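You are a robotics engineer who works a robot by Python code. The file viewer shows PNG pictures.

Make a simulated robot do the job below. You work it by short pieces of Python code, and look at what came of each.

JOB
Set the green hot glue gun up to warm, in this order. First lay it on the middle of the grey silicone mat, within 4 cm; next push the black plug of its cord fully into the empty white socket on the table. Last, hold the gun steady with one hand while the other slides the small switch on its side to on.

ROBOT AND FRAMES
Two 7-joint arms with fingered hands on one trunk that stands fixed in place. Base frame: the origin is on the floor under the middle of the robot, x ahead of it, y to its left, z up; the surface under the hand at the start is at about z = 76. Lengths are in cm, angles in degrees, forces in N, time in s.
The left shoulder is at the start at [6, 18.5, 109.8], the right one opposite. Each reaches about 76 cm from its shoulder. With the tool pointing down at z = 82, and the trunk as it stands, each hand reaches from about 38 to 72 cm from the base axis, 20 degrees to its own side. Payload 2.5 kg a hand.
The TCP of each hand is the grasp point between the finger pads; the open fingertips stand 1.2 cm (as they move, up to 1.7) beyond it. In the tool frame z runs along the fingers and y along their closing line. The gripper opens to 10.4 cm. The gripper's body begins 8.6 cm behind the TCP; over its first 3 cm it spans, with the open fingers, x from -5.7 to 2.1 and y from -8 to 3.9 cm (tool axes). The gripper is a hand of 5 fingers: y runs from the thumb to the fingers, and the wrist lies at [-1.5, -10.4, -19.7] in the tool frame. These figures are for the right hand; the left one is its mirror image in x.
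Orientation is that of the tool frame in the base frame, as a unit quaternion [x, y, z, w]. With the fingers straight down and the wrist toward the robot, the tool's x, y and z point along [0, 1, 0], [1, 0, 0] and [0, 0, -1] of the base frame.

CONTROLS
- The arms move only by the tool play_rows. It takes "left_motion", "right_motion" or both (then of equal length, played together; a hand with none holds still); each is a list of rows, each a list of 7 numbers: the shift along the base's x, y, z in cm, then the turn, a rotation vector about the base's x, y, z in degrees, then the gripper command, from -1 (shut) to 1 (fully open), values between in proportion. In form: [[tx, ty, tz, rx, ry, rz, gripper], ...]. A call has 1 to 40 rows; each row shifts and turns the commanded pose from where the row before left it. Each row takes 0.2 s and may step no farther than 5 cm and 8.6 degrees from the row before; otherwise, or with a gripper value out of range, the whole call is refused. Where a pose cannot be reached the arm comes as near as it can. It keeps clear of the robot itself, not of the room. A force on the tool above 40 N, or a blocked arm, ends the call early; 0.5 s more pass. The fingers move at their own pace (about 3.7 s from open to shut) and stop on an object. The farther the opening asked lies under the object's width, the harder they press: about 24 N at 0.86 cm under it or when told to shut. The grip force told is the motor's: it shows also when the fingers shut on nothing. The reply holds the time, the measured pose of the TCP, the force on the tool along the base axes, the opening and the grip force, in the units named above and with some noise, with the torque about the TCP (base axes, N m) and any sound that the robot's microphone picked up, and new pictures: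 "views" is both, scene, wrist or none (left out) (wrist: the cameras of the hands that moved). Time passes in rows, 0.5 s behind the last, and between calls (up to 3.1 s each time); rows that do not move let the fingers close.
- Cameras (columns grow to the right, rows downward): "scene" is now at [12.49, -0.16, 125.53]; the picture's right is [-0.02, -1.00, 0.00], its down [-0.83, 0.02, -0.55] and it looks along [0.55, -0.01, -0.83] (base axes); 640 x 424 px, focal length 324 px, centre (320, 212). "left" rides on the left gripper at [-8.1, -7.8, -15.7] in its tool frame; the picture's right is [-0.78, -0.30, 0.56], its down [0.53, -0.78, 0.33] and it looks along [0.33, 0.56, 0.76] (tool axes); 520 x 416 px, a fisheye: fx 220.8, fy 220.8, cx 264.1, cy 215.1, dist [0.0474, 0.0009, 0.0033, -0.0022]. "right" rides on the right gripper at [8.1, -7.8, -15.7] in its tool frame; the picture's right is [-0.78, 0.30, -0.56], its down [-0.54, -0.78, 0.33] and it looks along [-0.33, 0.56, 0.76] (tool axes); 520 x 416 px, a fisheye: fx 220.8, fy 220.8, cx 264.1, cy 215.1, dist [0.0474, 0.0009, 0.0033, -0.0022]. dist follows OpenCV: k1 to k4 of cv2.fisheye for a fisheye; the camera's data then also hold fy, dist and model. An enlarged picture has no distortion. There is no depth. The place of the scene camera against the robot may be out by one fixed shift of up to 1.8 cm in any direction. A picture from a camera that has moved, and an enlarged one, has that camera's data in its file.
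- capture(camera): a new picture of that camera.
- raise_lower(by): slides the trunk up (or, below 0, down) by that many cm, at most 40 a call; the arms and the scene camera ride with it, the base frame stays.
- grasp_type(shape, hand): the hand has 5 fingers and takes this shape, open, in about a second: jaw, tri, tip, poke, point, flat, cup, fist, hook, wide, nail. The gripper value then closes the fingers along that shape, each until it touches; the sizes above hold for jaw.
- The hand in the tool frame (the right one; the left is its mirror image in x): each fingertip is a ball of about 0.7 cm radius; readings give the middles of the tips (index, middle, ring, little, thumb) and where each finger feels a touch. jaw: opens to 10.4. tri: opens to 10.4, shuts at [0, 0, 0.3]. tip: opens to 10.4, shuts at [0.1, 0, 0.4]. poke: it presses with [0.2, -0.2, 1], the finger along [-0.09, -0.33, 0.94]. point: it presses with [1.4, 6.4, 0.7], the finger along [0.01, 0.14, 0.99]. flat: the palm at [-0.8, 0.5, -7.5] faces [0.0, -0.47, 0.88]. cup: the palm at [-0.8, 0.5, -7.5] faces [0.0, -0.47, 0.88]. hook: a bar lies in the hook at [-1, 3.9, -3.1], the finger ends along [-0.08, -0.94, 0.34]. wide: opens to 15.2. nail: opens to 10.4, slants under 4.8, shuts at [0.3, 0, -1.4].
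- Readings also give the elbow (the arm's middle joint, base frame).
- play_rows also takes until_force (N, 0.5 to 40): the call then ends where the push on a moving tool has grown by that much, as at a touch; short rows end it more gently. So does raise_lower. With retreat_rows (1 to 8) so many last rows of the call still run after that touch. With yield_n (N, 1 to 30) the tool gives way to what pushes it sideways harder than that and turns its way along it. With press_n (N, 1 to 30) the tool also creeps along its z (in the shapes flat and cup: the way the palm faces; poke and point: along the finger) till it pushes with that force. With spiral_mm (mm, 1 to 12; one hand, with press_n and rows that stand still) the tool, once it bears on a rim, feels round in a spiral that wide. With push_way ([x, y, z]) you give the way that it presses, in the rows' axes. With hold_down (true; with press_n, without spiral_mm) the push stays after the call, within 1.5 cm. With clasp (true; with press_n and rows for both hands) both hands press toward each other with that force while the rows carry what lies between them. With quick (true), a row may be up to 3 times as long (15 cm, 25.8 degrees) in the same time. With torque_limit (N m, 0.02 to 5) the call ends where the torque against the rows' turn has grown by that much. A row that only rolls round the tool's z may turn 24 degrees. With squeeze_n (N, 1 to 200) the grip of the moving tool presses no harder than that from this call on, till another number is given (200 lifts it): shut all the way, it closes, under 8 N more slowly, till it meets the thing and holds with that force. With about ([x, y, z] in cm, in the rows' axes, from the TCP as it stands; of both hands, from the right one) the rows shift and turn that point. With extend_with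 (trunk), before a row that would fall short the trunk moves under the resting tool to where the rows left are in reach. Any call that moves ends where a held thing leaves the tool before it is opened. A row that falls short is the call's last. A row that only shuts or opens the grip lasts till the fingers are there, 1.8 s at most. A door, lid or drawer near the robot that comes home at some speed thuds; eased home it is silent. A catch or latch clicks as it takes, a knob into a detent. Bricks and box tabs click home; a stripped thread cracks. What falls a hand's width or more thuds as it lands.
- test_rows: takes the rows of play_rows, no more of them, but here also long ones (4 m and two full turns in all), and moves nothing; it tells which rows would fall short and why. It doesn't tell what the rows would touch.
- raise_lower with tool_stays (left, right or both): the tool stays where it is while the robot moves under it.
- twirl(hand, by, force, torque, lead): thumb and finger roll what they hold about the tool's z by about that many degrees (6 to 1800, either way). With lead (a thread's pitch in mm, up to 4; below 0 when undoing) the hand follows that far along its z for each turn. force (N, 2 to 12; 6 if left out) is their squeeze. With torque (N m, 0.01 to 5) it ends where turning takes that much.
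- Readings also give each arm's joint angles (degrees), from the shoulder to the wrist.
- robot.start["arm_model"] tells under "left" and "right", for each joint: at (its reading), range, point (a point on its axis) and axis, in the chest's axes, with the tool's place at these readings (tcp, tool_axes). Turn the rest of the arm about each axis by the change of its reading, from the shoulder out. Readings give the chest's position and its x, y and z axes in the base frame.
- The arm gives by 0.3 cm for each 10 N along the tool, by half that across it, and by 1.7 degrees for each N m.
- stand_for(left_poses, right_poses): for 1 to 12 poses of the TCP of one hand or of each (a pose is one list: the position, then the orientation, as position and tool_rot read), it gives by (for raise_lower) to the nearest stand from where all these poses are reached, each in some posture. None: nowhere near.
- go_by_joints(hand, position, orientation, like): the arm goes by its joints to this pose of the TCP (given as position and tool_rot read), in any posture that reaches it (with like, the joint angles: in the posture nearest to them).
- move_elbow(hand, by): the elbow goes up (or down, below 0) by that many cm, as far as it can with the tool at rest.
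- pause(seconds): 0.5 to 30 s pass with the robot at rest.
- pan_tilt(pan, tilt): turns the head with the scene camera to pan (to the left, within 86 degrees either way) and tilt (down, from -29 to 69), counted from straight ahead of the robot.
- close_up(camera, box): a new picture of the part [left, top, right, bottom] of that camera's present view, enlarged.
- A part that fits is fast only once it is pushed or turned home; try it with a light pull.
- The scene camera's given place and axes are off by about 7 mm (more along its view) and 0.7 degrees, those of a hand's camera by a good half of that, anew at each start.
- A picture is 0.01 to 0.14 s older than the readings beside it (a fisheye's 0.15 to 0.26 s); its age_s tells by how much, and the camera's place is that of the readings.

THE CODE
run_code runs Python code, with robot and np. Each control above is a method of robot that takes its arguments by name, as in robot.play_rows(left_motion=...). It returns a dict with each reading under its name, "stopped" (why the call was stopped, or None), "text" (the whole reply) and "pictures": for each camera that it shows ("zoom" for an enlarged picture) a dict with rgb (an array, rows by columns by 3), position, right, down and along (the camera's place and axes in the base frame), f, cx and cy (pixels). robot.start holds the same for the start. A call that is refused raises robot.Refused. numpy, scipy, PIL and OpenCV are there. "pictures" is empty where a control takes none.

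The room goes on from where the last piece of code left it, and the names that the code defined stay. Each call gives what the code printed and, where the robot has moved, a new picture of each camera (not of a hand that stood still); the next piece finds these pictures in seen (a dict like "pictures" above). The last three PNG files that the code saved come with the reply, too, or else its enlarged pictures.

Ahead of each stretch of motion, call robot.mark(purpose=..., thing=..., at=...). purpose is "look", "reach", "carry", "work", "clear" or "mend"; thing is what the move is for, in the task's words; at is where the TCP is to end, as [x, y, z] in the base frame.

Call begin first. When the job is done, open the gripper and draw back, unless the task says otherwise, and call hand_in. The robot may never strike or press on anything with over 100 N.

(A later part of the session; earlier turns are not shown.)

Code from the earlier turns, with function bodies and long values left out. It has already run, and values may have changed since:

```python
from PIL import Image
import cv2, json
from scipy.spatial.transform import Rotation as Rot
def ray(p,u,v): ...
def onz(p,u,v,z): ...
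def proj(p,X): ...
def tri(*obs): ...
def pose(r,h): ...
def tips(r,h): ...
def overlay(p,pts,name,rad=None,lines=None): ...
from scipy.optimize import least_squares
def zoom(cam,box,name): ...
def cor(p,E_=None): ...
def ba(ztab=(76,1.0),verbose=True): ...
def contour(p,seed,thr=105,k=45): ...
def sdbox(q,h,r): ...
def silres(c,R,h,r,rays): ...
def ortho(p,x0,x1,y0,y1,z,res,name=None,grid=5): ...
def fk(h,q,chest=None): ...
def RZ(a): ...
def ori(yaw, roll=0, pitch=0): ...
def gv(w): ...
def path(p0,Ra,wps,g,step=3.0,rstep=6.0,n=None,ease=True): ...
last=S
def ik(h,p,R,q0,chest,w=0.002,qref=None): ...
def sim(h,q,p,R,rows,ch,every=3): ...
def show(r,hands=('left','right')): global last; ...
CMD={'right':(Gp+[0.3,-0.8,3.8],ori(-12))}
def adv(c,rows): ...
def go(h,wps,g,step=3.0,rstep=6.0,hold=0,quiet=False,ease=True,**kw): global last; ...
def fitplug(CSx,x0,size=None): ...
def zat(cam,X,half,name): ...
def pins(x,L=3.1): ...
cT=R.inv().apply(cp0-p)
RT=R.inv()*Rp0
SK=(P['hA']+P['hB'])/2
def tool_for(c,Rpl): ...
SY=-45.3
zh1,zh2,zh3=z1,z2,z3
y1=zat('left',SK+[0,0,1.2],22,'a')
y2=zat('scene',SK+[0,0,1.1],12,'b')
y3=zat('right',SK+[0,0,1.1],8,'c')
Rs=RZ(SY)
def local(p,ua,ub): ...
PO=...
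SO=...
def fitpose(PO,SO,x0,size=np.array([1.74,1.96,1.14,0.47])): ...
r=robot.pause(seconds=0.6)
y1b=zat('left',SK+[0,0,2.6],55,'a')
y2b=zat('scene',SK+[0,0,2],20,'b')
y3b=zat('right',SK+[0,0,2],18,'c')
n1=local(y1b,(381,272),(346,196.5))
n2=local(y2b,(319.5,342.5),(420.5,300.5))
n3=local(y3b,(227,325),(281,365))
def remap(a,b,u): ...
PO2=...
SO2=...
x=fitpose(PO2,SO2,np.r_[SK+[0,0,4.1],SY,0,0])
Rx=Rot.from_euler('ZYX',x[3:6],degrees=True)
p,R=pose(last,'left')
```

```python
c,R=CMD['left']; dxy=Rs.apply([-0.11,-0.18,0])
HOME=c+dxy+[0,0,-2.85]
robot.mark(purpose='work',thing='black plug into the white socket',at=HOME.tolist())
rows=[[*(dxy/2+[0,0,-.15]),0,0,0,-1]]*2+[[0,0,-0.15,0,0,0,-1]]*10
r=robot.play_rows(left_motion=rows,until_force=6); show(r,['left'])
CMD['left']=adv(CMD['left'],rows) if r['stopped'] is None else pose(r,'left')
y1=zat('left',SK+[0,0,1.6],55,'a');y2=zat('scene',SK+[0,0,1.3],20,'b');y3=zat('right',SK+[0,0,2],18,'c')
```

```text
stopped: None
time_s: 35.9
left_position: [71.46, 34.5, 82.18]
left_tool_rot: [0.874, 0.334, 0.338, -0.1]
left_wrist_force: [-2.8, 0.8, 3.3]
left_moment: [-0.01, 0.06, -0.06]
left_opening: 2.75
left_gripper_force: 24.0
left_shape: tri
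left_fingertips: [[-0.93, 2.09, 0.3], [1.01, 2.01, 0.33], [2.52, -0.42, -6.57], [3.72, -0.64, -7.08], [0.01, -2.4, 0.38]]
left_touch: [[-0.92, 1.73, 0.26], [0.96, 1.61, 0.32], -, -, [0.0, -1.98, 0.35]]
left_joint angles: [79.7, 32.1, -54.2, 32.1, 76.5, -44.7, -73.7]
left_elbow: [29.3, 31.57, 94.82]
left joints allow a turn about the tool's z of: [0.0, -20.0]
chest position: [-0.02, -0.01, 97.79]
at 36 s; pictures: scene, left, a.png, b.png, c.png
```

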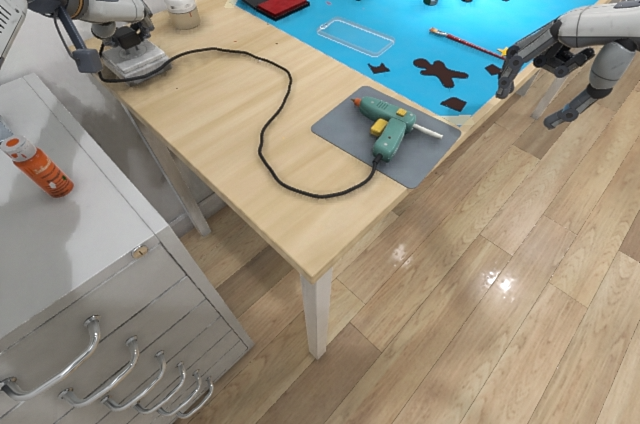

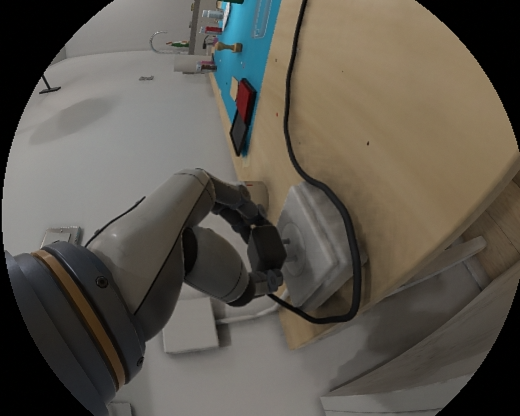

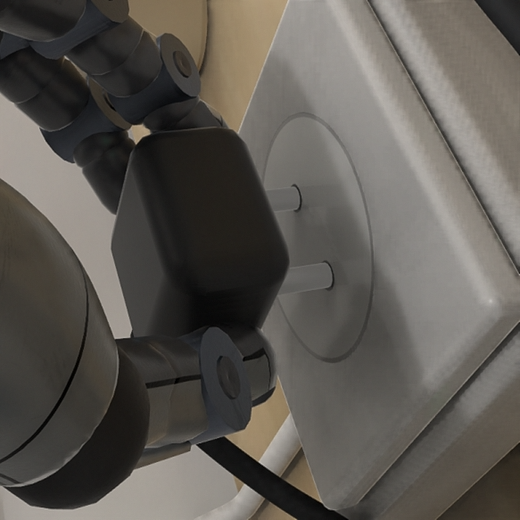

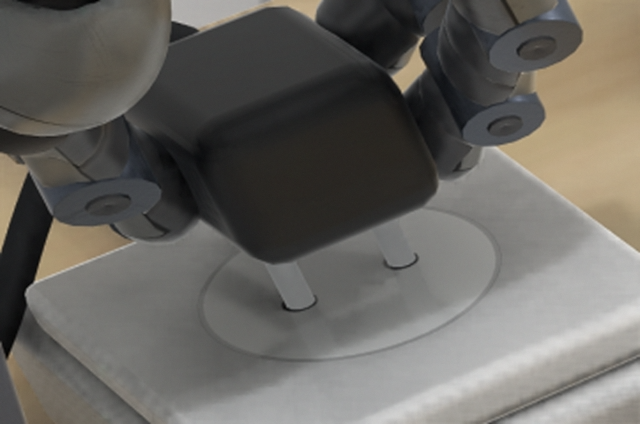

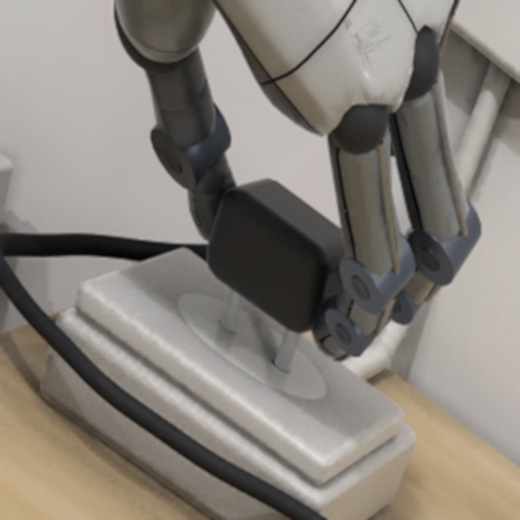

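```python
rows=[[-0.02,0.005,-0.17,0,0,0,-1]]*3+[[0,0,-0.17,0,0,0,-1]]*8+[[0,0,0,0,0,0,-1]]*2
r=robot.play_rows(left_motion=rows,until_force=22); show(r,['left'])
CMD['left']=adv(CMD['left'],rows) if r['stopped'] is None else pose(r,'left'); print(CMD['left'][0])
y1=zat('left',SK+[0,0,1.2],55,'a');y2=zat('scene',SK+[0,0,1.0],20,'b');y3=zat('right',SK+[0,0,2],18,'c')
```

```text
stopped: None
time_s: 38.7
left_position: [71.45, 34.45, 81.18]
left_tool_rot: [0.872, 0.335, 0.343, -0.098]
left_wrist_force: [-5.9, -1.3, 14.5]
left_mean force: [-6.09, -0.3, 14.59]
left_moment: [0.06, 0.02, 0.08]
left_opening: 2.76
left_gripper_force: 24.1
left_shape: tri
left_fingertips: [[-0.93, 1.98, 0.33], [0.94, 2.0, 0.3], [2.52, -0.42, -6.57], [3.72, -0.64, -7.08], [0.09, -2.51, 0.26]]
left_touch: [[-0.87, 1.59, 0.27], [0.97, 1.63, 0.28], -, -, [0.1, -2.03, 0.3]]
left_joint angles: [78.0, 32.2, -53.7, 32.8, 76.4, -43.1, -73.8]
left_elbow: [29.51, 31.69, 94.03]
left joints allow a turn about the tool's z of: [0.0, -10.0]
chest position: [-0.15, 0.01, 97.78]
[71.44 34.54 80.04]
at 39 s; pictures: scene, left, a.png, b.png, c.png
```

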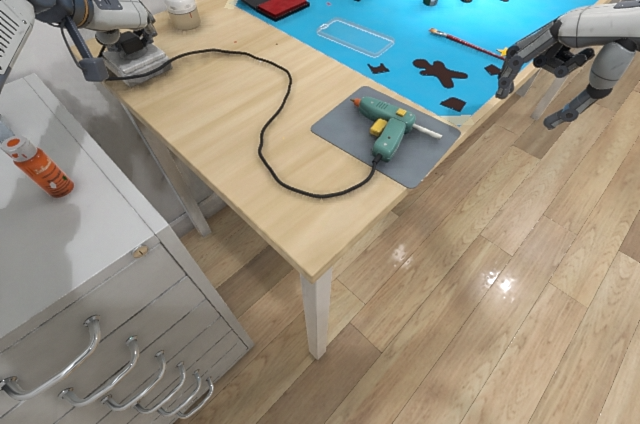

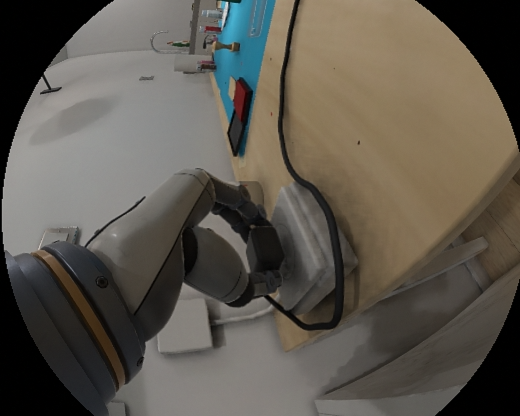

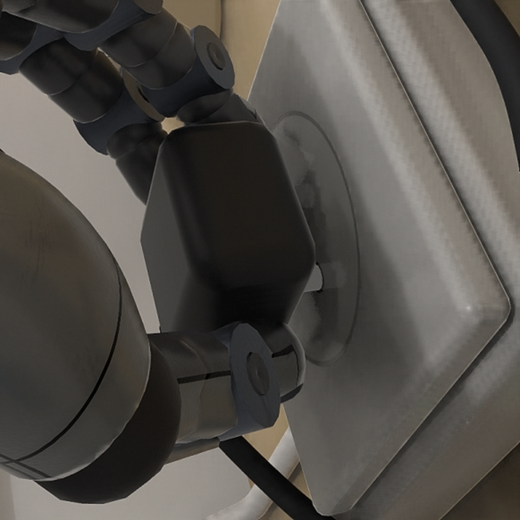

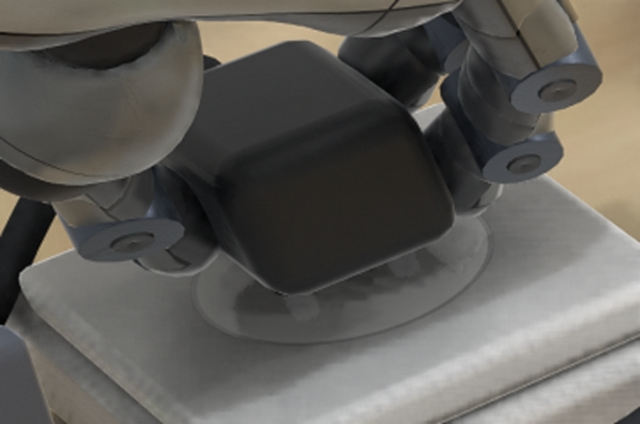

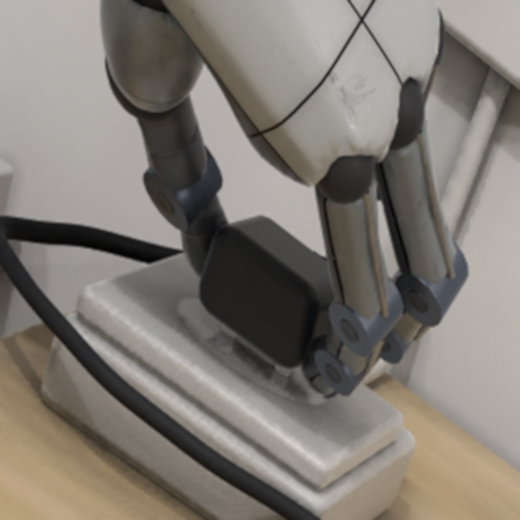

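```python
rows=[[-0.04,0,-0.15,0,0,0,-1]]*4+[[0,0,-0.15,0,0,0,-1]]*4+[[0,0,0,0,0,0,-1]]*2
r=robot.play_rows(left_motion=rows,until_force=14); show(r,['left'])
CMD['left']=adv(CMD['left'],rows) if r['stopped'] is None else pose(r,'left'); print(CMD['left'][0])
y1=zat('left',SK+[0,0,1.2],55,'a');y2=zat('scene',SK+[0,0,1.0],20,'b');y3=zat('right',SK+[0,0,2],18,'c')
```

```text
stopped: None
time_s: 40.9
left_position: [71.44, 34.38, 80.94]
left_tool_rot: [0.869, 0.339, 0.348, -0.095]
left_wrist_force: [-8.0, -1.4, 25.9]
left_mean force: [-7.75, -1.14, 26.06]
left_moment: [0.01, 0.0, 0.26]
left_opening: 2.8
left_gripper_force: 24.4
left_shape: tri
left_fingertips: [[-0.79, 1.95, 0.21], [0.93, 1.98, 0.36], [2.52, -0.42, -6.57], [3.72, -0.64, -7.08], [0.32, -2.5, 0.3]]
left_touch: [[-0.89, 1.44, 0.56], [1.07, 1.62, 0.27], -, -, [0.24, -2.1, 0.19]]
left_joint angles: [76.8, 32.7, -53.4, 34.1, 76.0, -41.7, -72.9]
left_elbow: [29.0, 31.82, 93.67]
left joints allow a turn about the tool's z of: [0.0, -10.0]
chest position: [-0.15, -0.06, 97.79]
[71.28 34.54 78.84]
at 41 s; pictures: scene, a.png, b.png, c.png
```

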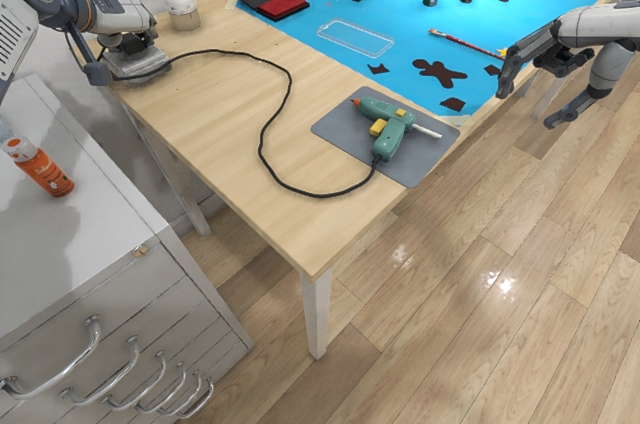

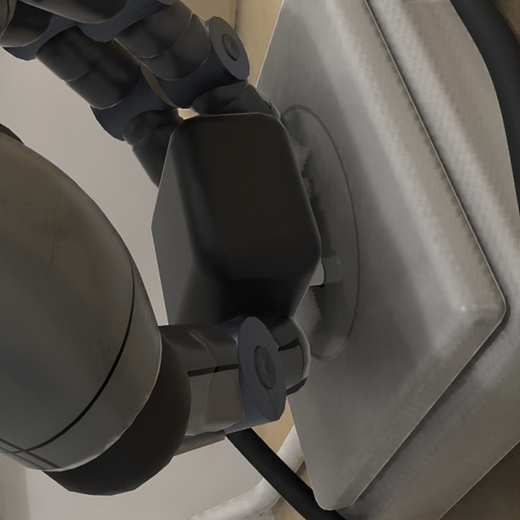

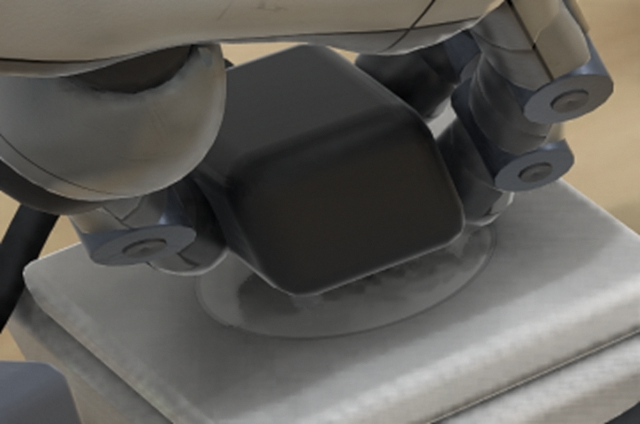

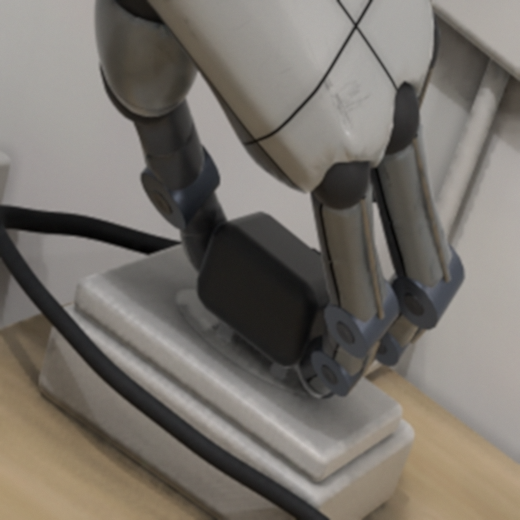

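```python
w1=zat('left',SK+[-0.3,0,0.5],30,'a');w2=zat('scene',SK+[0,0,0.8],14,'b');w3=zat('right',SK+[0,0,0.6],12,None)
im=cv2.resize(w3['rgb'][130:390,130:390],None,fx=3,fy=3,interpolation=cv2.INTER_CUBIC); Image.fromarray((255*(im/255.)**0.7).astype(np.uint8)).save('c.png')
def shifted(p,ref,ref0):
    q=cor(p); q['position']=q['position']+(ref['position']-cor(ref0)['position']); return q
m1=shifted(y1,n1,y1b);m2=shifted(y2,n2,y2b);m3=shifted(y3,n3,y3b)
SO3=[(m1,[(185,118),(215,113),(255,113),(273,121),(291,163),(307,205),(320,242),(320,262),(305,295),(174,135),(162,183),(151,226),(158,268),(168,315)]),
     (m2,[(245,60),(295,45),(325,47),(360,70),(412,112),(441,160),(464,215),(455,240),(400,262),(335,290),(297,296),(262,280)]),
     (m3,[(260,212),(235,218),(215,232),(206,262),(198,296),(208,315),(248,343),(287,366),(302,362),(290,230),(322,255)])]
x3=fitplug_=None
rays=[(q['position'],np.array([ray(q,*u)[1] for u in c])) for q,c in SO3]
s=least_squares(lambda y:silres(y[:3],Rot.from_euler('ZYX',y[3:6],degrees=True).as_matrix(),x[6:9],x[9],rays),np.r_[SK+[0,0,1.5],SY,0,0],loss='soft_l1',f_scale=0.03)
print(s.x,np.std(s.fun),Rs.inv().apply(s.x[:3]-SK))
print(Rs.inv().apply(tips(last,'left')-SK))
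```

```text
[ 71.76  34.56  80.86 -46.83   1.12  -0.75] 0.06769196834813415 [ 0.11 -0.14  1.73]
[[ 1.97 -1.07  1.27]
 [ 2.02  0.31  2.31]
 [-1.03 -2.97  8.33]
 [-1.3  -2.41  9.49]
 [-2.45  0.1   1.63]]
at 41 s; pictures: a.png, b.png, c.png
```

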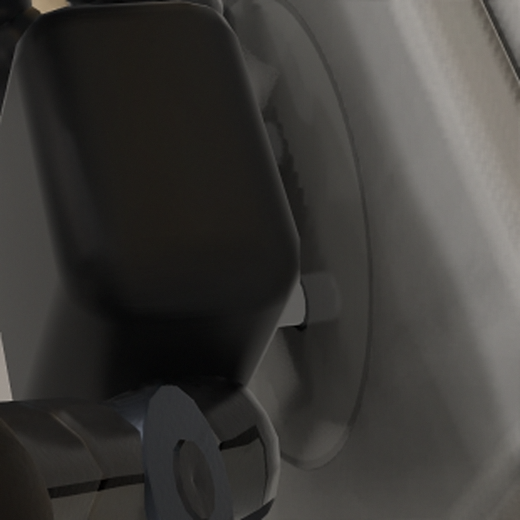

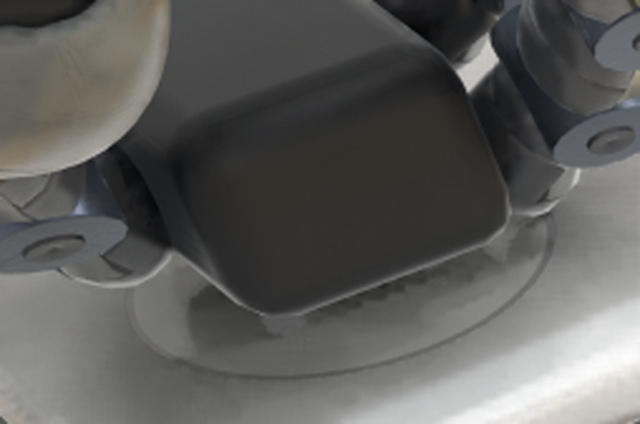

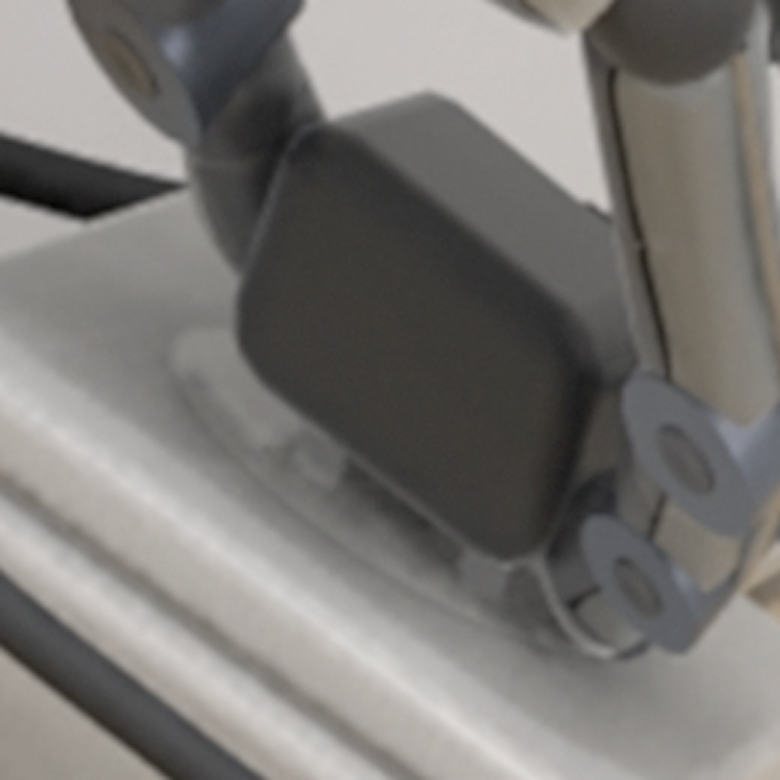

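```python
p,R=pose(last,'left'); dR=np.degrees((CMD['left'][1]*R.inv()).as_rotvec()); print('deflection to undo',dR)
rows=[[-0.08,-0.01,0,*(dR/4),-1]]*4+[[0,0,0,0,0,0,-1]]*3
r=robot.play_rows(left_motion=rows); show(r,['left'])
CMD['left']=adv(CMD['left'],rows) if r['stopped'] is None else pose(r,'left'); print(CMD['left'][0])
y1=zat('left',SK+[0,0,1.2],55,'a');y2=zat('scene',SK+[0,0,1.0],20,'b');y3=zat('right',SK+[0,0,2],18,'c')
```

```text
deflection to undo [ 0.02  1.61 -0.45]
stopped: None
time_s: 42.4
left_position: [71.58, 34.32, 80.97]
left_tool_rot: [0.873, 0.337, 0.339, -0.094]
left_wrist_force: [2.9, 0.3, 23.8]
left_mean force: [2.47, 0.15, 23.7]
left_moment: [-0.05, -0.12, 0.25]
left_opening: 2.81
left_gripper_force: 24.2
left_shape: tri
left_fingertips: [[-0.84, 2.02, 0.42], [0.93, 1.98, 0.36], [2.52, -0.42, -6.57], [3.72, -0.64, -7.08], [0.41, -2.47, 0.23]]
left_touch: [[-0.87, 1.67, 0.55], [0.94, 1.63, 0.32], -, -, [0.33, -2.01, 0.29]]
left_joint angles: [77.6, 32.1, -53.3, 32.7, 76.5, -43.1, -73.6]
left_elbow: [29.45, 31.62, 93.8]
left joints allow a turn about the tool's z of: [0.0, -10.0]
chest position: [-0.19, -0.04, 97.9]
[70.96 34.5  78.84]
at 42 s; pictures: scene, a.png, b.png, c.png
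```

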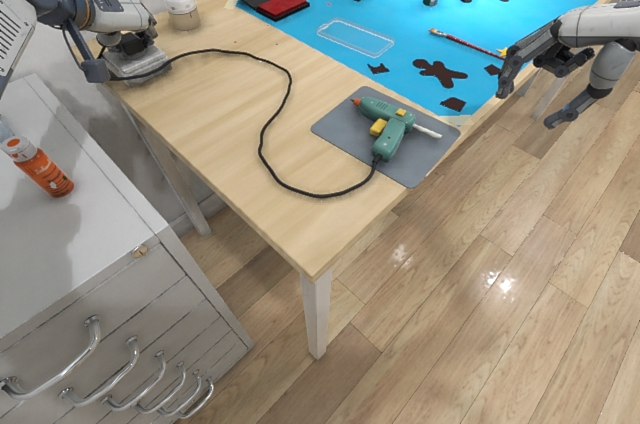

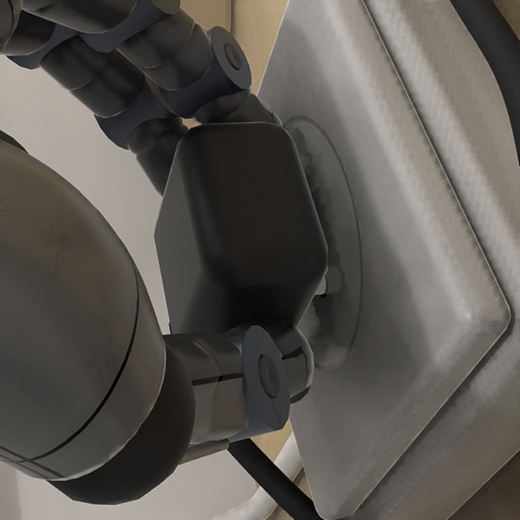

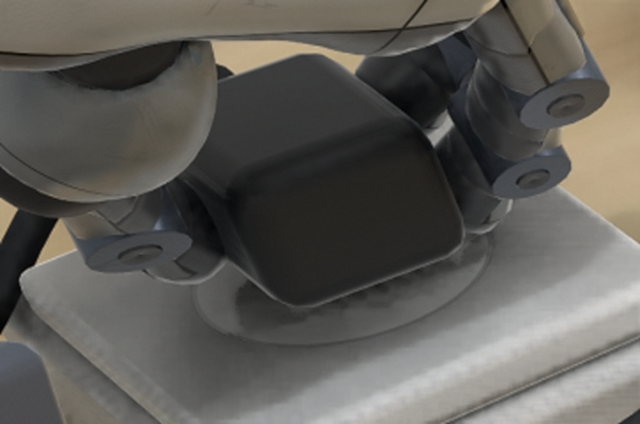

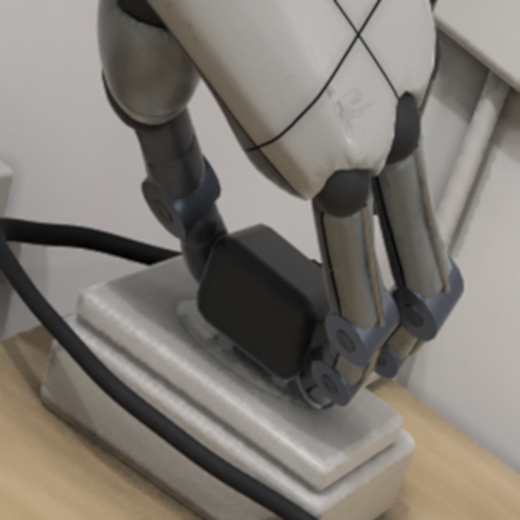

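```python
p,R=pose(last,'left'); ax=-R.apply([0,0,1]); print(ax)
rows=[[0.0,0,-0.03,*(ax*0.9),-1]]*5+[[0,0,0,0,0,0,-1]]*3
print(robot.test_rows(left_motion=rows)['text'])
r=robot.play_rows(left_motion=rows); show(r,['left'])
CMD['left']=adv(CMD['left'],rows) if r['stopped'] is None else pose(r,'left'); print(CMD['left'][0])
y1=zat('left',SK+[0,0,1.2],55,'a');y2=zat('scene',SK+[0,0,1.0],20,'b');y3=zat('right',SK+[0,0,2],18,'c')
```

```text
[-0.53 -0.39  0.75]
every row is in reach
left fingertips at the last pose, as now bent (base frame): [[72.2, 32.8, 78.0], [73.0, 33.7, 79.2], [68.7, 33.7, 85.2], [68.9, 34.3, 86.4], [69.6, 36.7, 78.5]]
stopped: None
time_s: 44.1
left_position: [71.37, 34.3, 80.83]
left_tool_rot: [0.862, 0.367, 0.342, -0.079]
left_wrist_force: [-0.5, -0.6, 24.4]
left_mean force: [-0.32, -1.0, 23.98]
left_moment: [-0.1, -0.13, 0.09]
left_opening: 2.81
left_gripper_force: 24.3
left_shape: tri
left_fingertips: [[-0.76, 2.03, 0.32], [0.95, 2.07, 0.3], [2.52, -0.42, -6.57], [3.72, -0.64, -7.08], [0.5, -2.38, 0.2]]
left_touch: [[-1.05, 1.73, 0.79], [0.93, 1.73, 0.3], -, -, [0.55, -2.03, 0.33]]
left_joint angles: [75.4, 34.2, -53.4, 37.6, 74.3, -40.4, -66.4]
left_elbow: [28.69, 32.02, 93.55]
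left joints allow a turn about the tool's z of: [10.0, -10.0]
chest position: [-0.22, -0.05, 97.9]
[70.96 34.5  78.69]
at 44 s; pictures: scene, a.png, b.png, c.png
```

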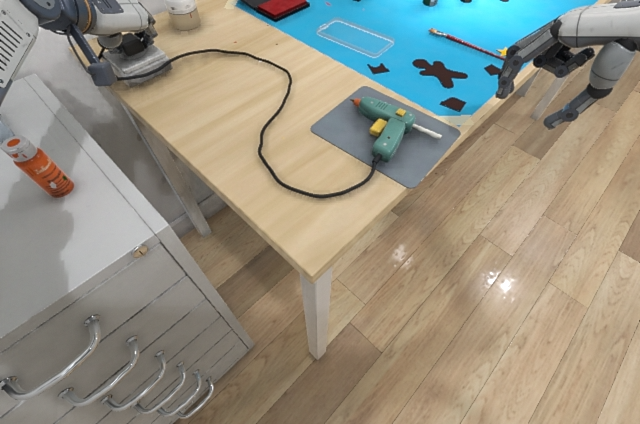

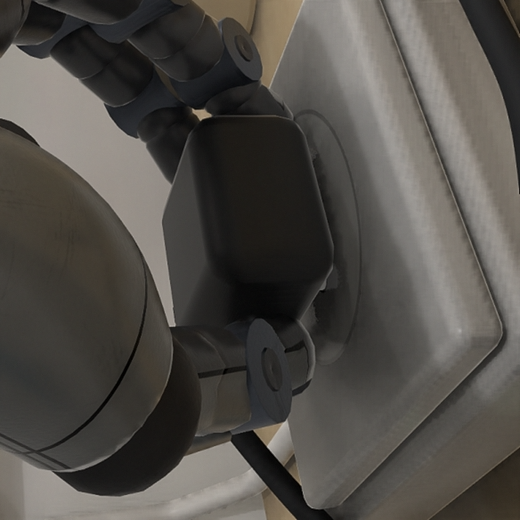

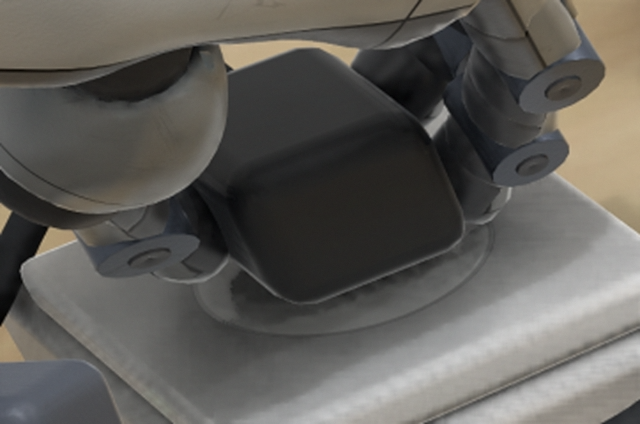

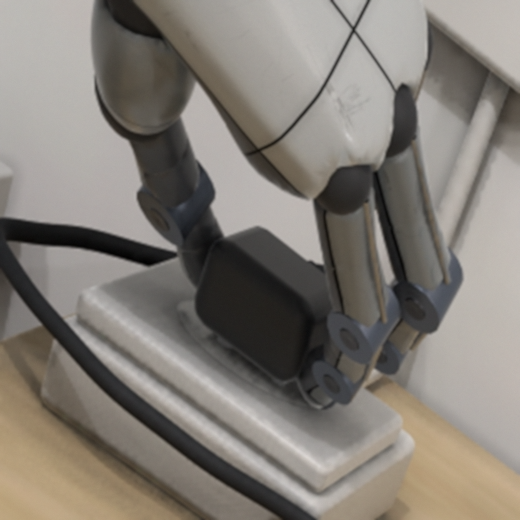

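```python
RP=ori(-35,31,15); hd=RP.apply([0,0,1]);hd[2]=0;hd/=np.linalg.norm(hd)
TP=np.array([SK[0],SK[1],83.1])-0.25*hd-RP.apply([-0.42,-0.05,0.33]); print(TP,np.linalg.norm((TP+RP.apply([1.5,-10.4,-20.8])-[6,18.5,97.8])))
robot.mark(purpose='work',thing='black plug into the white socket',at=(TP-[0,0,.45]).tolist())
c,R=CMD['left']; free=np.array([71.42,34.4,81.15])
rows=path(c,R,[(free,R)],-1,step=0.7)
print(robot.test_rows(left_motion=rows+path(free,R,[(free+[0,0,3],R),(TP+[0,0,1],RP),(TP+[-.4,0,-2.7],RP)],-1))['text'])
r=robot.play_rows(left_motion=rows+[[0,0,0,0,0,0,gv(4.5)]]); CMD['left']=(free,R); show(r,['left'])
if r['stopped'] is None and r['left_opening']>4:
    r=go('left',[(free+[0,0,2.6],R),(TP+[0,0,1.2],RP)],gv(4.5),step=1.5,rstep=5)
    y1=zat('left',SK+[0,0,1.8],55,'a');y2=zat('scene',SK+[0,0,1.8],20,'b');y3=zat('right',SK+[0,0,2],18,'c')
```

```text
[71.62 34.81 83.6 ] 51.003938994165026
every row is in reach
left fingertips at the last pose, as now bent (base frame): [[72.7, 33.2, 80.7], [73.4, 34.5, 81.6], [68.8, 35.1, 87.4], [68.8, 36.0, 88.4], [69.6, 36.7, 80.3]]
stopped: None
time_s: 46.4
left_position: [71.41, 34.46, 81.08]
left_tool_rot: [0.868, 0.363, 0.328, -0.09]
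left_wrist_force: [-0.8, 0.1, -0.1]
left_moment: [0.02, -0.03, 0.03]
left_opening: 4.64
left_gripper_force: 0.0
left_shape: tri
left_fingertips: [[-0.89, 2.99, 0.4], [0.9, 2.98, 0.42], [2.52, -0.61, -5.75], [3.6, -0.82, -6.38], [0.01, -3.14, 0.28]]
left_joint angles: [77.8, 32.5, -53.4, 33.9, 74.1, -43.2, -68.0]
left_elbow: [29.31, 31.56, 93.76]
left joints allow a turn about the tool's z of: [0.0, -10.0]
chest position: [0.15, 0.05, 97.81]
stopped: None
time_s: 48.2
left_position: [71.67, 35.02, 84.69]
left_tool_rot: [0.831, 0.471, 0.295, -0.011]
left_wrist_force: [0.4, -0.9, 0.1]
left_moment: [0.0, 0.04, -0.01]
left_opening: 4.64
left_gripper_force: 0.0
left_shape: tri
left_fingertips: [[-0.89, 2.99, 0.4], [0.9, 2.98, 0.42], [2.51, -0.63, -5.36], [3.62, -0.92, -6.12], [0.01, -3.14, 0.28]]
left_joint angles: [80.9, 35.2, -55.6, 36.7, 74.8, -42.0, -50.1]
left_elbow: [28.69, 32.6, 95.19]
left joints allow a turn about the tool's z of: [0.0, 0.0]
chest position: [-0.06, -0.05, 97.76]
at 48 s; pictures: scene, left, a.png, b.png, c.png
```

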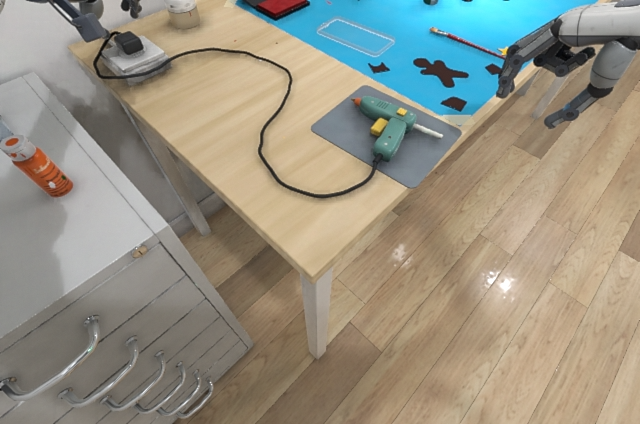

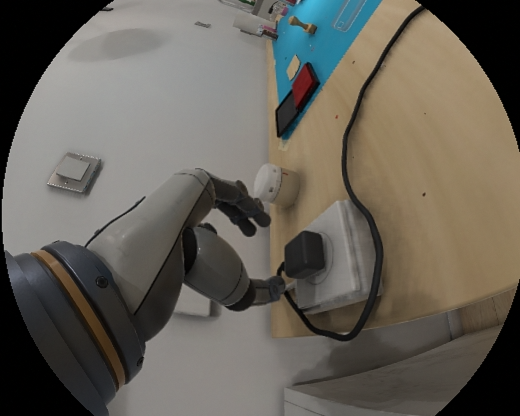

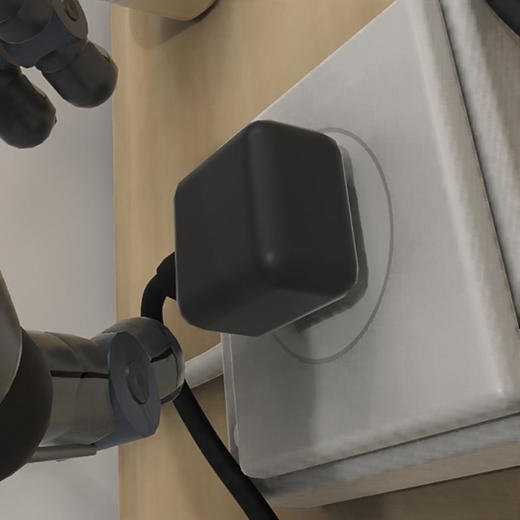

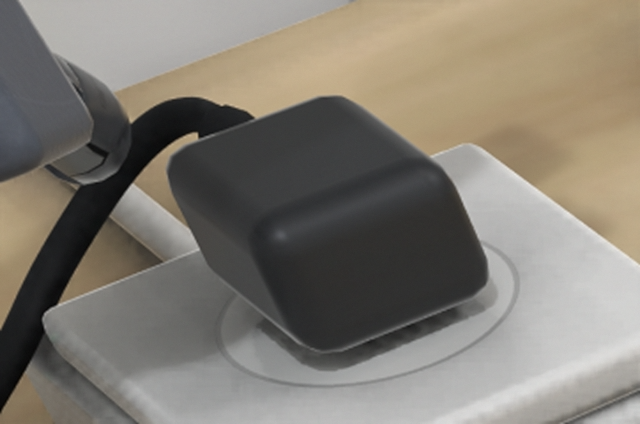

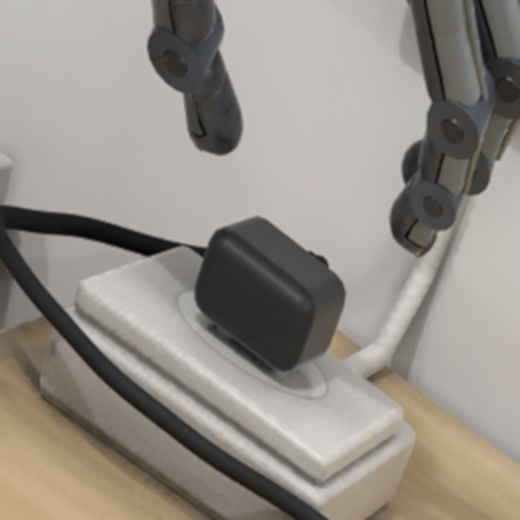

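```python
ref2,ref3=y2,y3
r=robot.play_rows(left_motion=[[0,0,0,0,0,0,-1]]); print(r['left_opening'],r['left_fingertips'],r['left_position'])
rows=[[0,-0.04,-0.35,0,0,0,-1]]*3+[[-0.035,-0.01,-0.2,0,0,0,-1]]*12+[[0,0,0,0,0,0,-1]]*2
r=robot.play_rows(left_motion=rows,until_force=27); show(r,['left'])
CMD['left']=adv(CMD['left'],rows) if r['stopped'] is None else pose(r,'left'); print(CMD['left'][0])
y1=zat('left',SK+[0,0,1.8],55,'a');y2=zat('scene',SK+[0,0,1.8],20,'b');y3=zat('right',SK+[0,0,2],18,'c')
```

```text
0.01 [[-0.78, 0.46, 0.43], [0.9, 0.32, 0.41], [2.51, -0.63, -5.36], [3.62, -0.92, -6.12], [-0.01, -0.68, 0.3]] [71.66, 35.04, 84.7]
stopped: stopped in row 17 (left hand): the force on the tool changed by as much as was asked; the commanded pose now lies on the row's line, as far along as the tool got
time_s: 55.0
left_position: [71.7, 34.84, 83.54]
left_tool_rot: [0.823, 0.475, 0.312, 0.004]
left_wrist_force: [0.4, 0.2, 2.6]
left_mean force: [1.44, 2.56, 24.27]
left_moment: [-0.05, -0.03, 0.05]
left_opening: 0.07
left_gripper_force: 2.5
left_shape: tri
left_fingertips: [[-0.98, 0.38, 0.33], [0.97, -0.06, 0.1], [2.48, -0.55, -6.21], [3.72, -0.68, -6.79], [-0.09, -0.28, 0.0]]
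left_touch: [[-1.07, 0.24, 0.79], -, -, -, -]
left_joint angles: [76.5, 37.5, -54.3, 41.7, 73.6, -37.8, -47.8]
left_elbow: [27.78, 33.66, 93.73]
left joints allow a turn about the tool's z of: [10.0, 0.0]
chest position: [-0.08, -0.06, 97.74]
stopped in row 17 (left hand): the force on the tool changed by as much as was asked; the commanded pose now lies on the row's line, as far along as the tool got
[71.7  34.84 83.54]
at 55 s; pictures: scene, left, a.png, b.png, c.png
```

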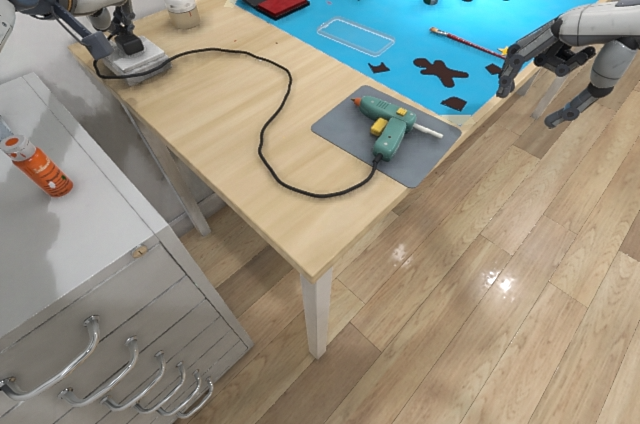

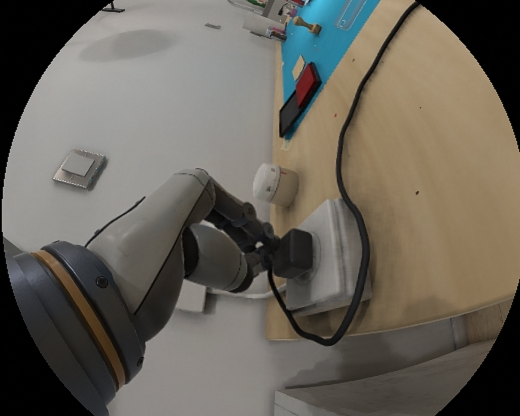

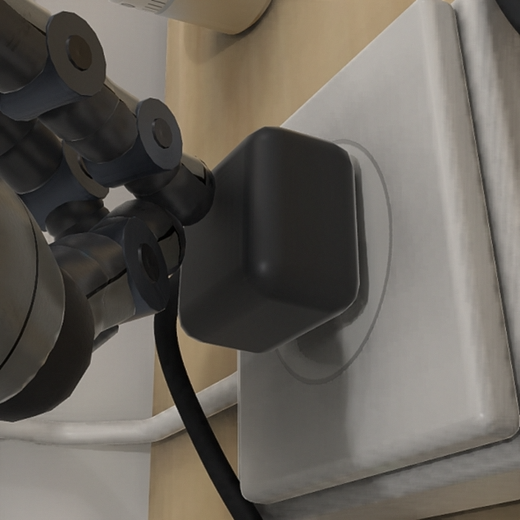

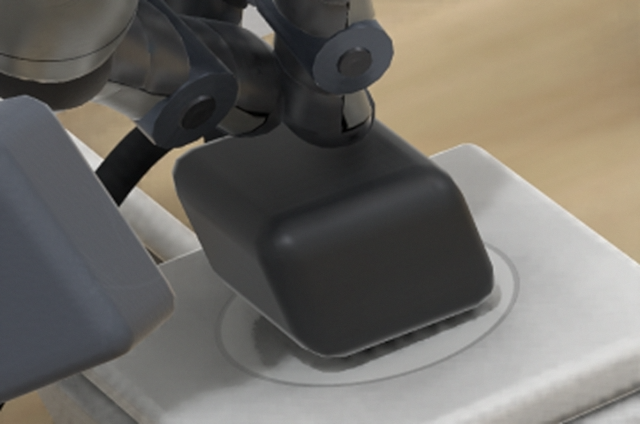

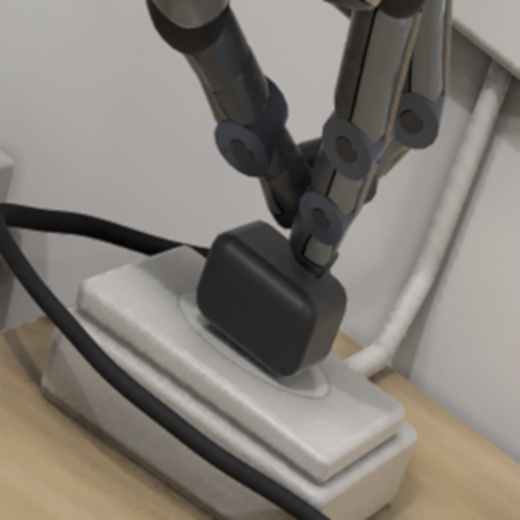

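```python
# ring radius from the hover view
ring0=[(218,342),(520,296),(420,245),(320,401),(480,347),(250,389)]
rp=np.array([onz(n2,*u,SK[2]) for u in ring0])-SK; print(np.linalg.norm(rp,axis=1))
ring1=[(355,113),(386,356),(432,255),(307,215),(418,172),(326,302)]
rp=np.array([onz(n1,*u,SK[2]) for u in ring1])-SK; print(np.linalg.norm(rp,axis=1)); RR=np.linalg.norm(rp,axis=1).mean()
from scipy.ndimage import map_coordinates,gaussian_filter
from scipy.spatial import ConvexHull
def projs(q,X):
    X=X-q['position']; return np.stack([q['cx']+q['f']*(X@q['right'])/(X@q['along']),q['cy']+q['f']*(X@q['down'])/(X@q['along'])],-1)
th=np.linspace(0,2*np.pi,240); RING=SK+RR*np.stack([np.cos(th),np.sin(th),0*th],-1)
def ringalign(p):
    q=cor(p); g=p['rgb'].mean(2); ridge=gaussian_filter(g,4)-gaussian_filter(g,1.0)
    ok=cv2.erode((g>95).astype(np.uint8),np.ones((13,13),np.uint8)); ridge=np.clip(ridge,-8,8)*ok
    U=projs(q,RING); best=max((map_coordinates(ridge,[U[:,1]+dv,U[:,0]+du],order=1).sum(),du,dv) for du in np.arange(-22,22,.5) for dv in np.arange(-22,22,.5))
    q['cx']+=best[1];q['cy']+=best[2]; print(p['cam'],best); return q
sph=np.random.default_rng(0).normal(size=(400,3)); sph/=np.linalg.norm(sph,axis=1)[:,None]
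SZ=np.array([1.75,1.97,1.17,0.48])
def outline(q,c,R):
    cs=np.array([[i,j,k] for i in(-1,1) for j in(-1,1) for k in(-1,1)])*(SZ[:3]-SZ[3])
    U=projs(q,c+R.apply((cs[:,None]+SZ[3]*sph[None]).reshape(-1,3))); return U[ConvexHull(U).vertices]
def drawfit(ps,hs=(1.17,)):
    qs=[]
    for p,n in zip(ps,'abc'):
        q=ringalign(p); im=p['rgb'].copy(); qs.append(q)
        for u in projs(q,RING)[::6]: cv2.circle(im,tuple(int(round(a)) for a in u),1,(255,0,0),-1)
        for h,col in zip(hs,((0,255,0),(255,255,0))):
            cv2.polylines(im,[np.round(outline(q,SK+[0,0,h],Rs)*16).astype(np.int32)],True,col,1,cv2.LINE_AA,4)
        Image.fromarray(im).save(n+'.png')
    return qs
qs=drawfit((y1,y2,y3),(1.17,1.47))
```

```text
[2.54 2.53 2.5  2.49 2.32 2.54]
[2.57 2.55 2.52 2.59 2.65 2.62]
left (np.float64(568.0886989970365), np.float64(-4.5), np.float64(-1.0))
scene (np.float64(710.0490027116566), np.float64(-5.5), np.float64(-7.0))
right (np.float64(613.4902369231838), np.float64(4.0), np.float64(-3.5))
at 55 s; pictures: a.png, b.png, c.png
```

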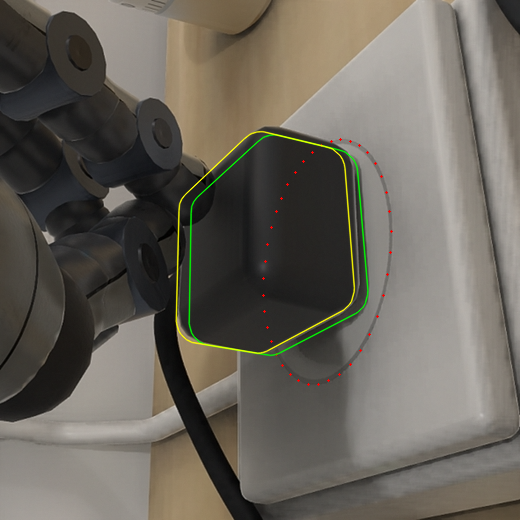

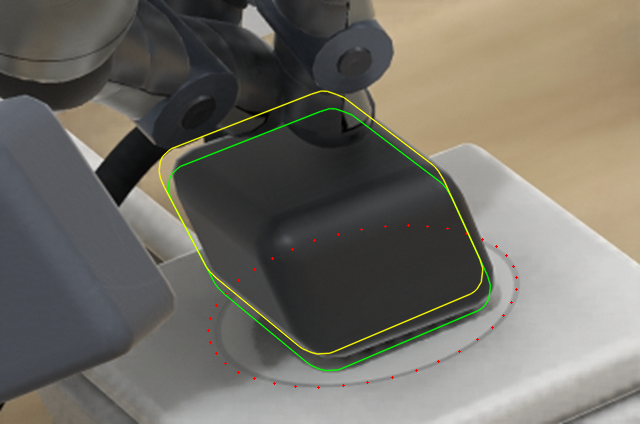

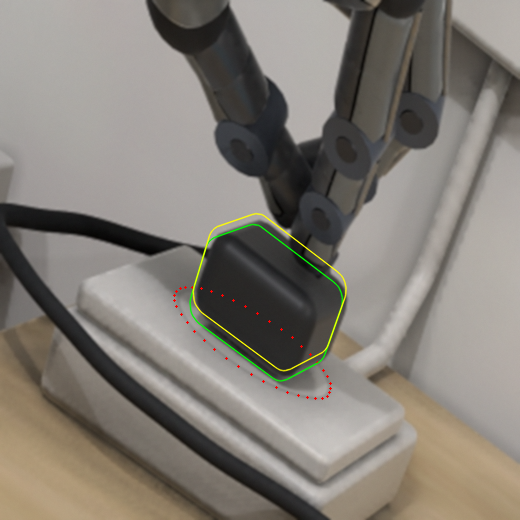

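```python
prev=(y1,y2,y3)
rows=[[-0.035,-0.005,-0.25,0,0,0,-1]]*11+[[0,0,0,0,0,0,-1]]*5
r=robot.play_rows(left_motion=rows); show(r,['left'])
CMD['left']=adv(CMD['left'],rows) if r['stopped'] is None else pose(r,'left'); print(CMD['left'][0])
y1=zat('left',SK+[0,0,1.8],55,None);y2=zat('scene',SK+[0,0,1.8],20,None);y3=zat('right',SK+[0,0,2],18,None)
qs=drawfit((y1,y2,y3),(1.17,))
```

```text
stopped: None
time_s: 58.3
left_position: [71.54, 34.72, 83.32]
left_tool_rot: [0.815, 0.476, 0.329, 0.017]
left_wrist_force: [2.7, 5.6, 29.9]
left_mean force: [1.71, 4.95, 29.93]
left_moment: [-0.19, -0.19, 0.05]
left_opening: 0.02
left_gripper_force: 3.2
left_shape: tri
left_fingertips: [[-0.82, 0.34, 0.42], [1.06, 0.12, 0.37], [2.45, -0.45, -6.13], [3.67, -0.74, -6.75], [0.06, -0.61, 0.08]]
left_touch: [[-1.15, 0.39, 1.12], -, -, -, -]
left_joint angles: [73.7, 39.0, -53.5, 45.4, 72.4, -34.3, -45.7]
left_elbow: [27.48, 34.26, 92.77]
left joints allow a turn about the tool's z of: [10.0, 0.0]
chest position: [-0.34, -0.1, 97.81]
[71.32 34.78 80.79]
left (np.float64(528.8966871279225), np.float64(-6.0), np.float64(-10.5))
scene (np.float64(695.4301480038107), np.float64(-5.5), np.float64(-6.5))
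right (np.float64(617.8268732063646), np.float64(3.0), np.float64(-1.0))
at 58 s; pictures: scene, a.png, b.png, c.png
```

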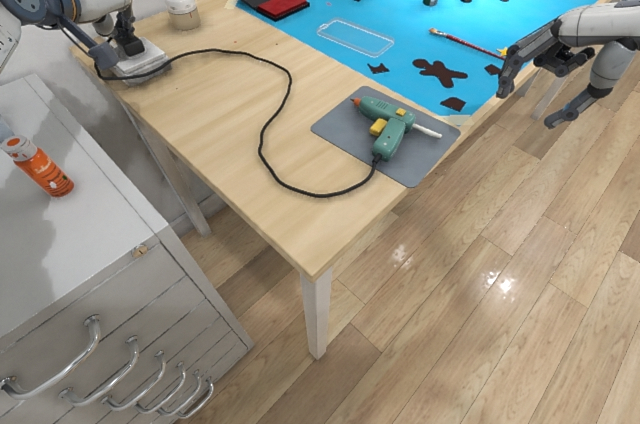

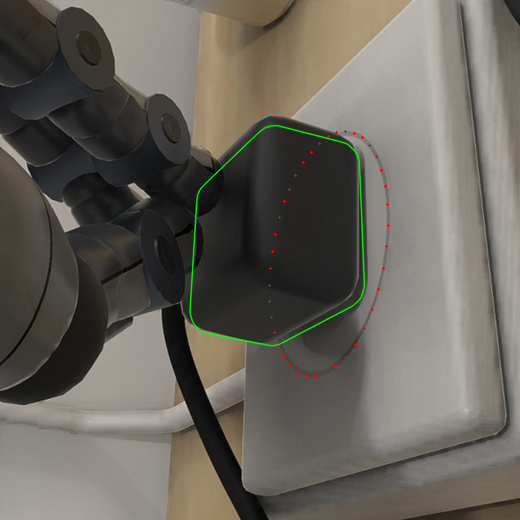

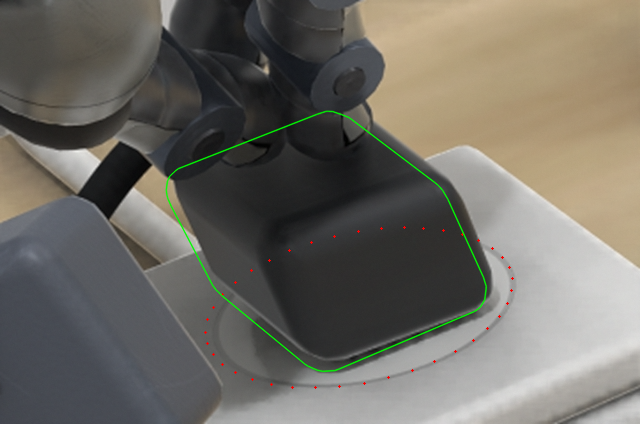

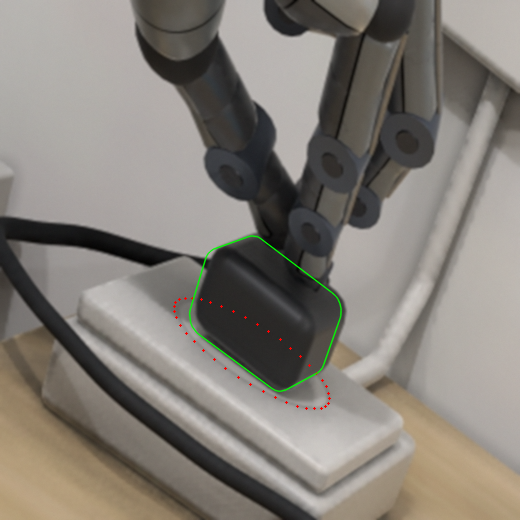

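```python
prev=(y1,y2,y3)
rows=[[-0.04,0.12,-0.11,0,0,0,-1]]*4+[[0,0,0,0,0,0,-1]]*4
r=robot.play_rows(left_motion=rows); show(r,['left'])
CMD['left']=adv(CMD['left'],rows) if r['stopped'] is None else pose(r,'left'); print(CMD['left'][0])
RR=2.52;RING=SK+RR*np.stack([np.cos(th),np.sin(th),0*th],-1)
y1=zat('left',SK+[0,0,1.8],55,None);y2=zat('scene',SK+[0,0,1.8],20,None);y3=zat('right',SK+[0,0,2],18,None)
qs=drawfit((y1,y2,y3),(1.17,))
```

```text
stopped: None
time_s: 60.4
left_position: [71.34, 34.89, 83.14]
left_tool_rot: [0.815, 0.477, 0.329, 0.022]
left_wrist_force: [-1.8, 0.5, 33.4]
left_mean force: [-0.81, -0.36, 33.33]
left_moment: [-0.34, -0.24, 0.01]
left_opening: 0.02
left_gripper_force: 2.7
left_shape: tri
left_fingertips: [[-0.92, 0.36, 0.57], [0.97, 0.28, 0.29], [2.4, -0.46, -6.44], [3.7, -0.58, -7.06], [0.01, -0.4, 0.03]]
left_touch: [[-1.26, 0.75, 1.13], -, -, -, -]
left_joint angles: [73.0, 39.3, -52.7, 45.0, 74.1, -33.9, -47.6]
left_elbow: [27.33, 34.33, 92.61]
left joints allow a turn about the tool's z of: [10.0, 0.0]
chest position: [-0.39, -0.14, 97.81]
heard: snap
[71.16 35.26 80.35]
left (np.float64(543.4523784070794), np.float64(-6.5), np.float64(0.0))
scene (np.float64(812.5303881213944), np.float64(-0.5), np.float64(-5.5))
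right (np.float64(704.3351006615102), np.float64(3.5), np.float64(0.0))
at 60 s; pictures: scene, a.png, b.png, c.png
```

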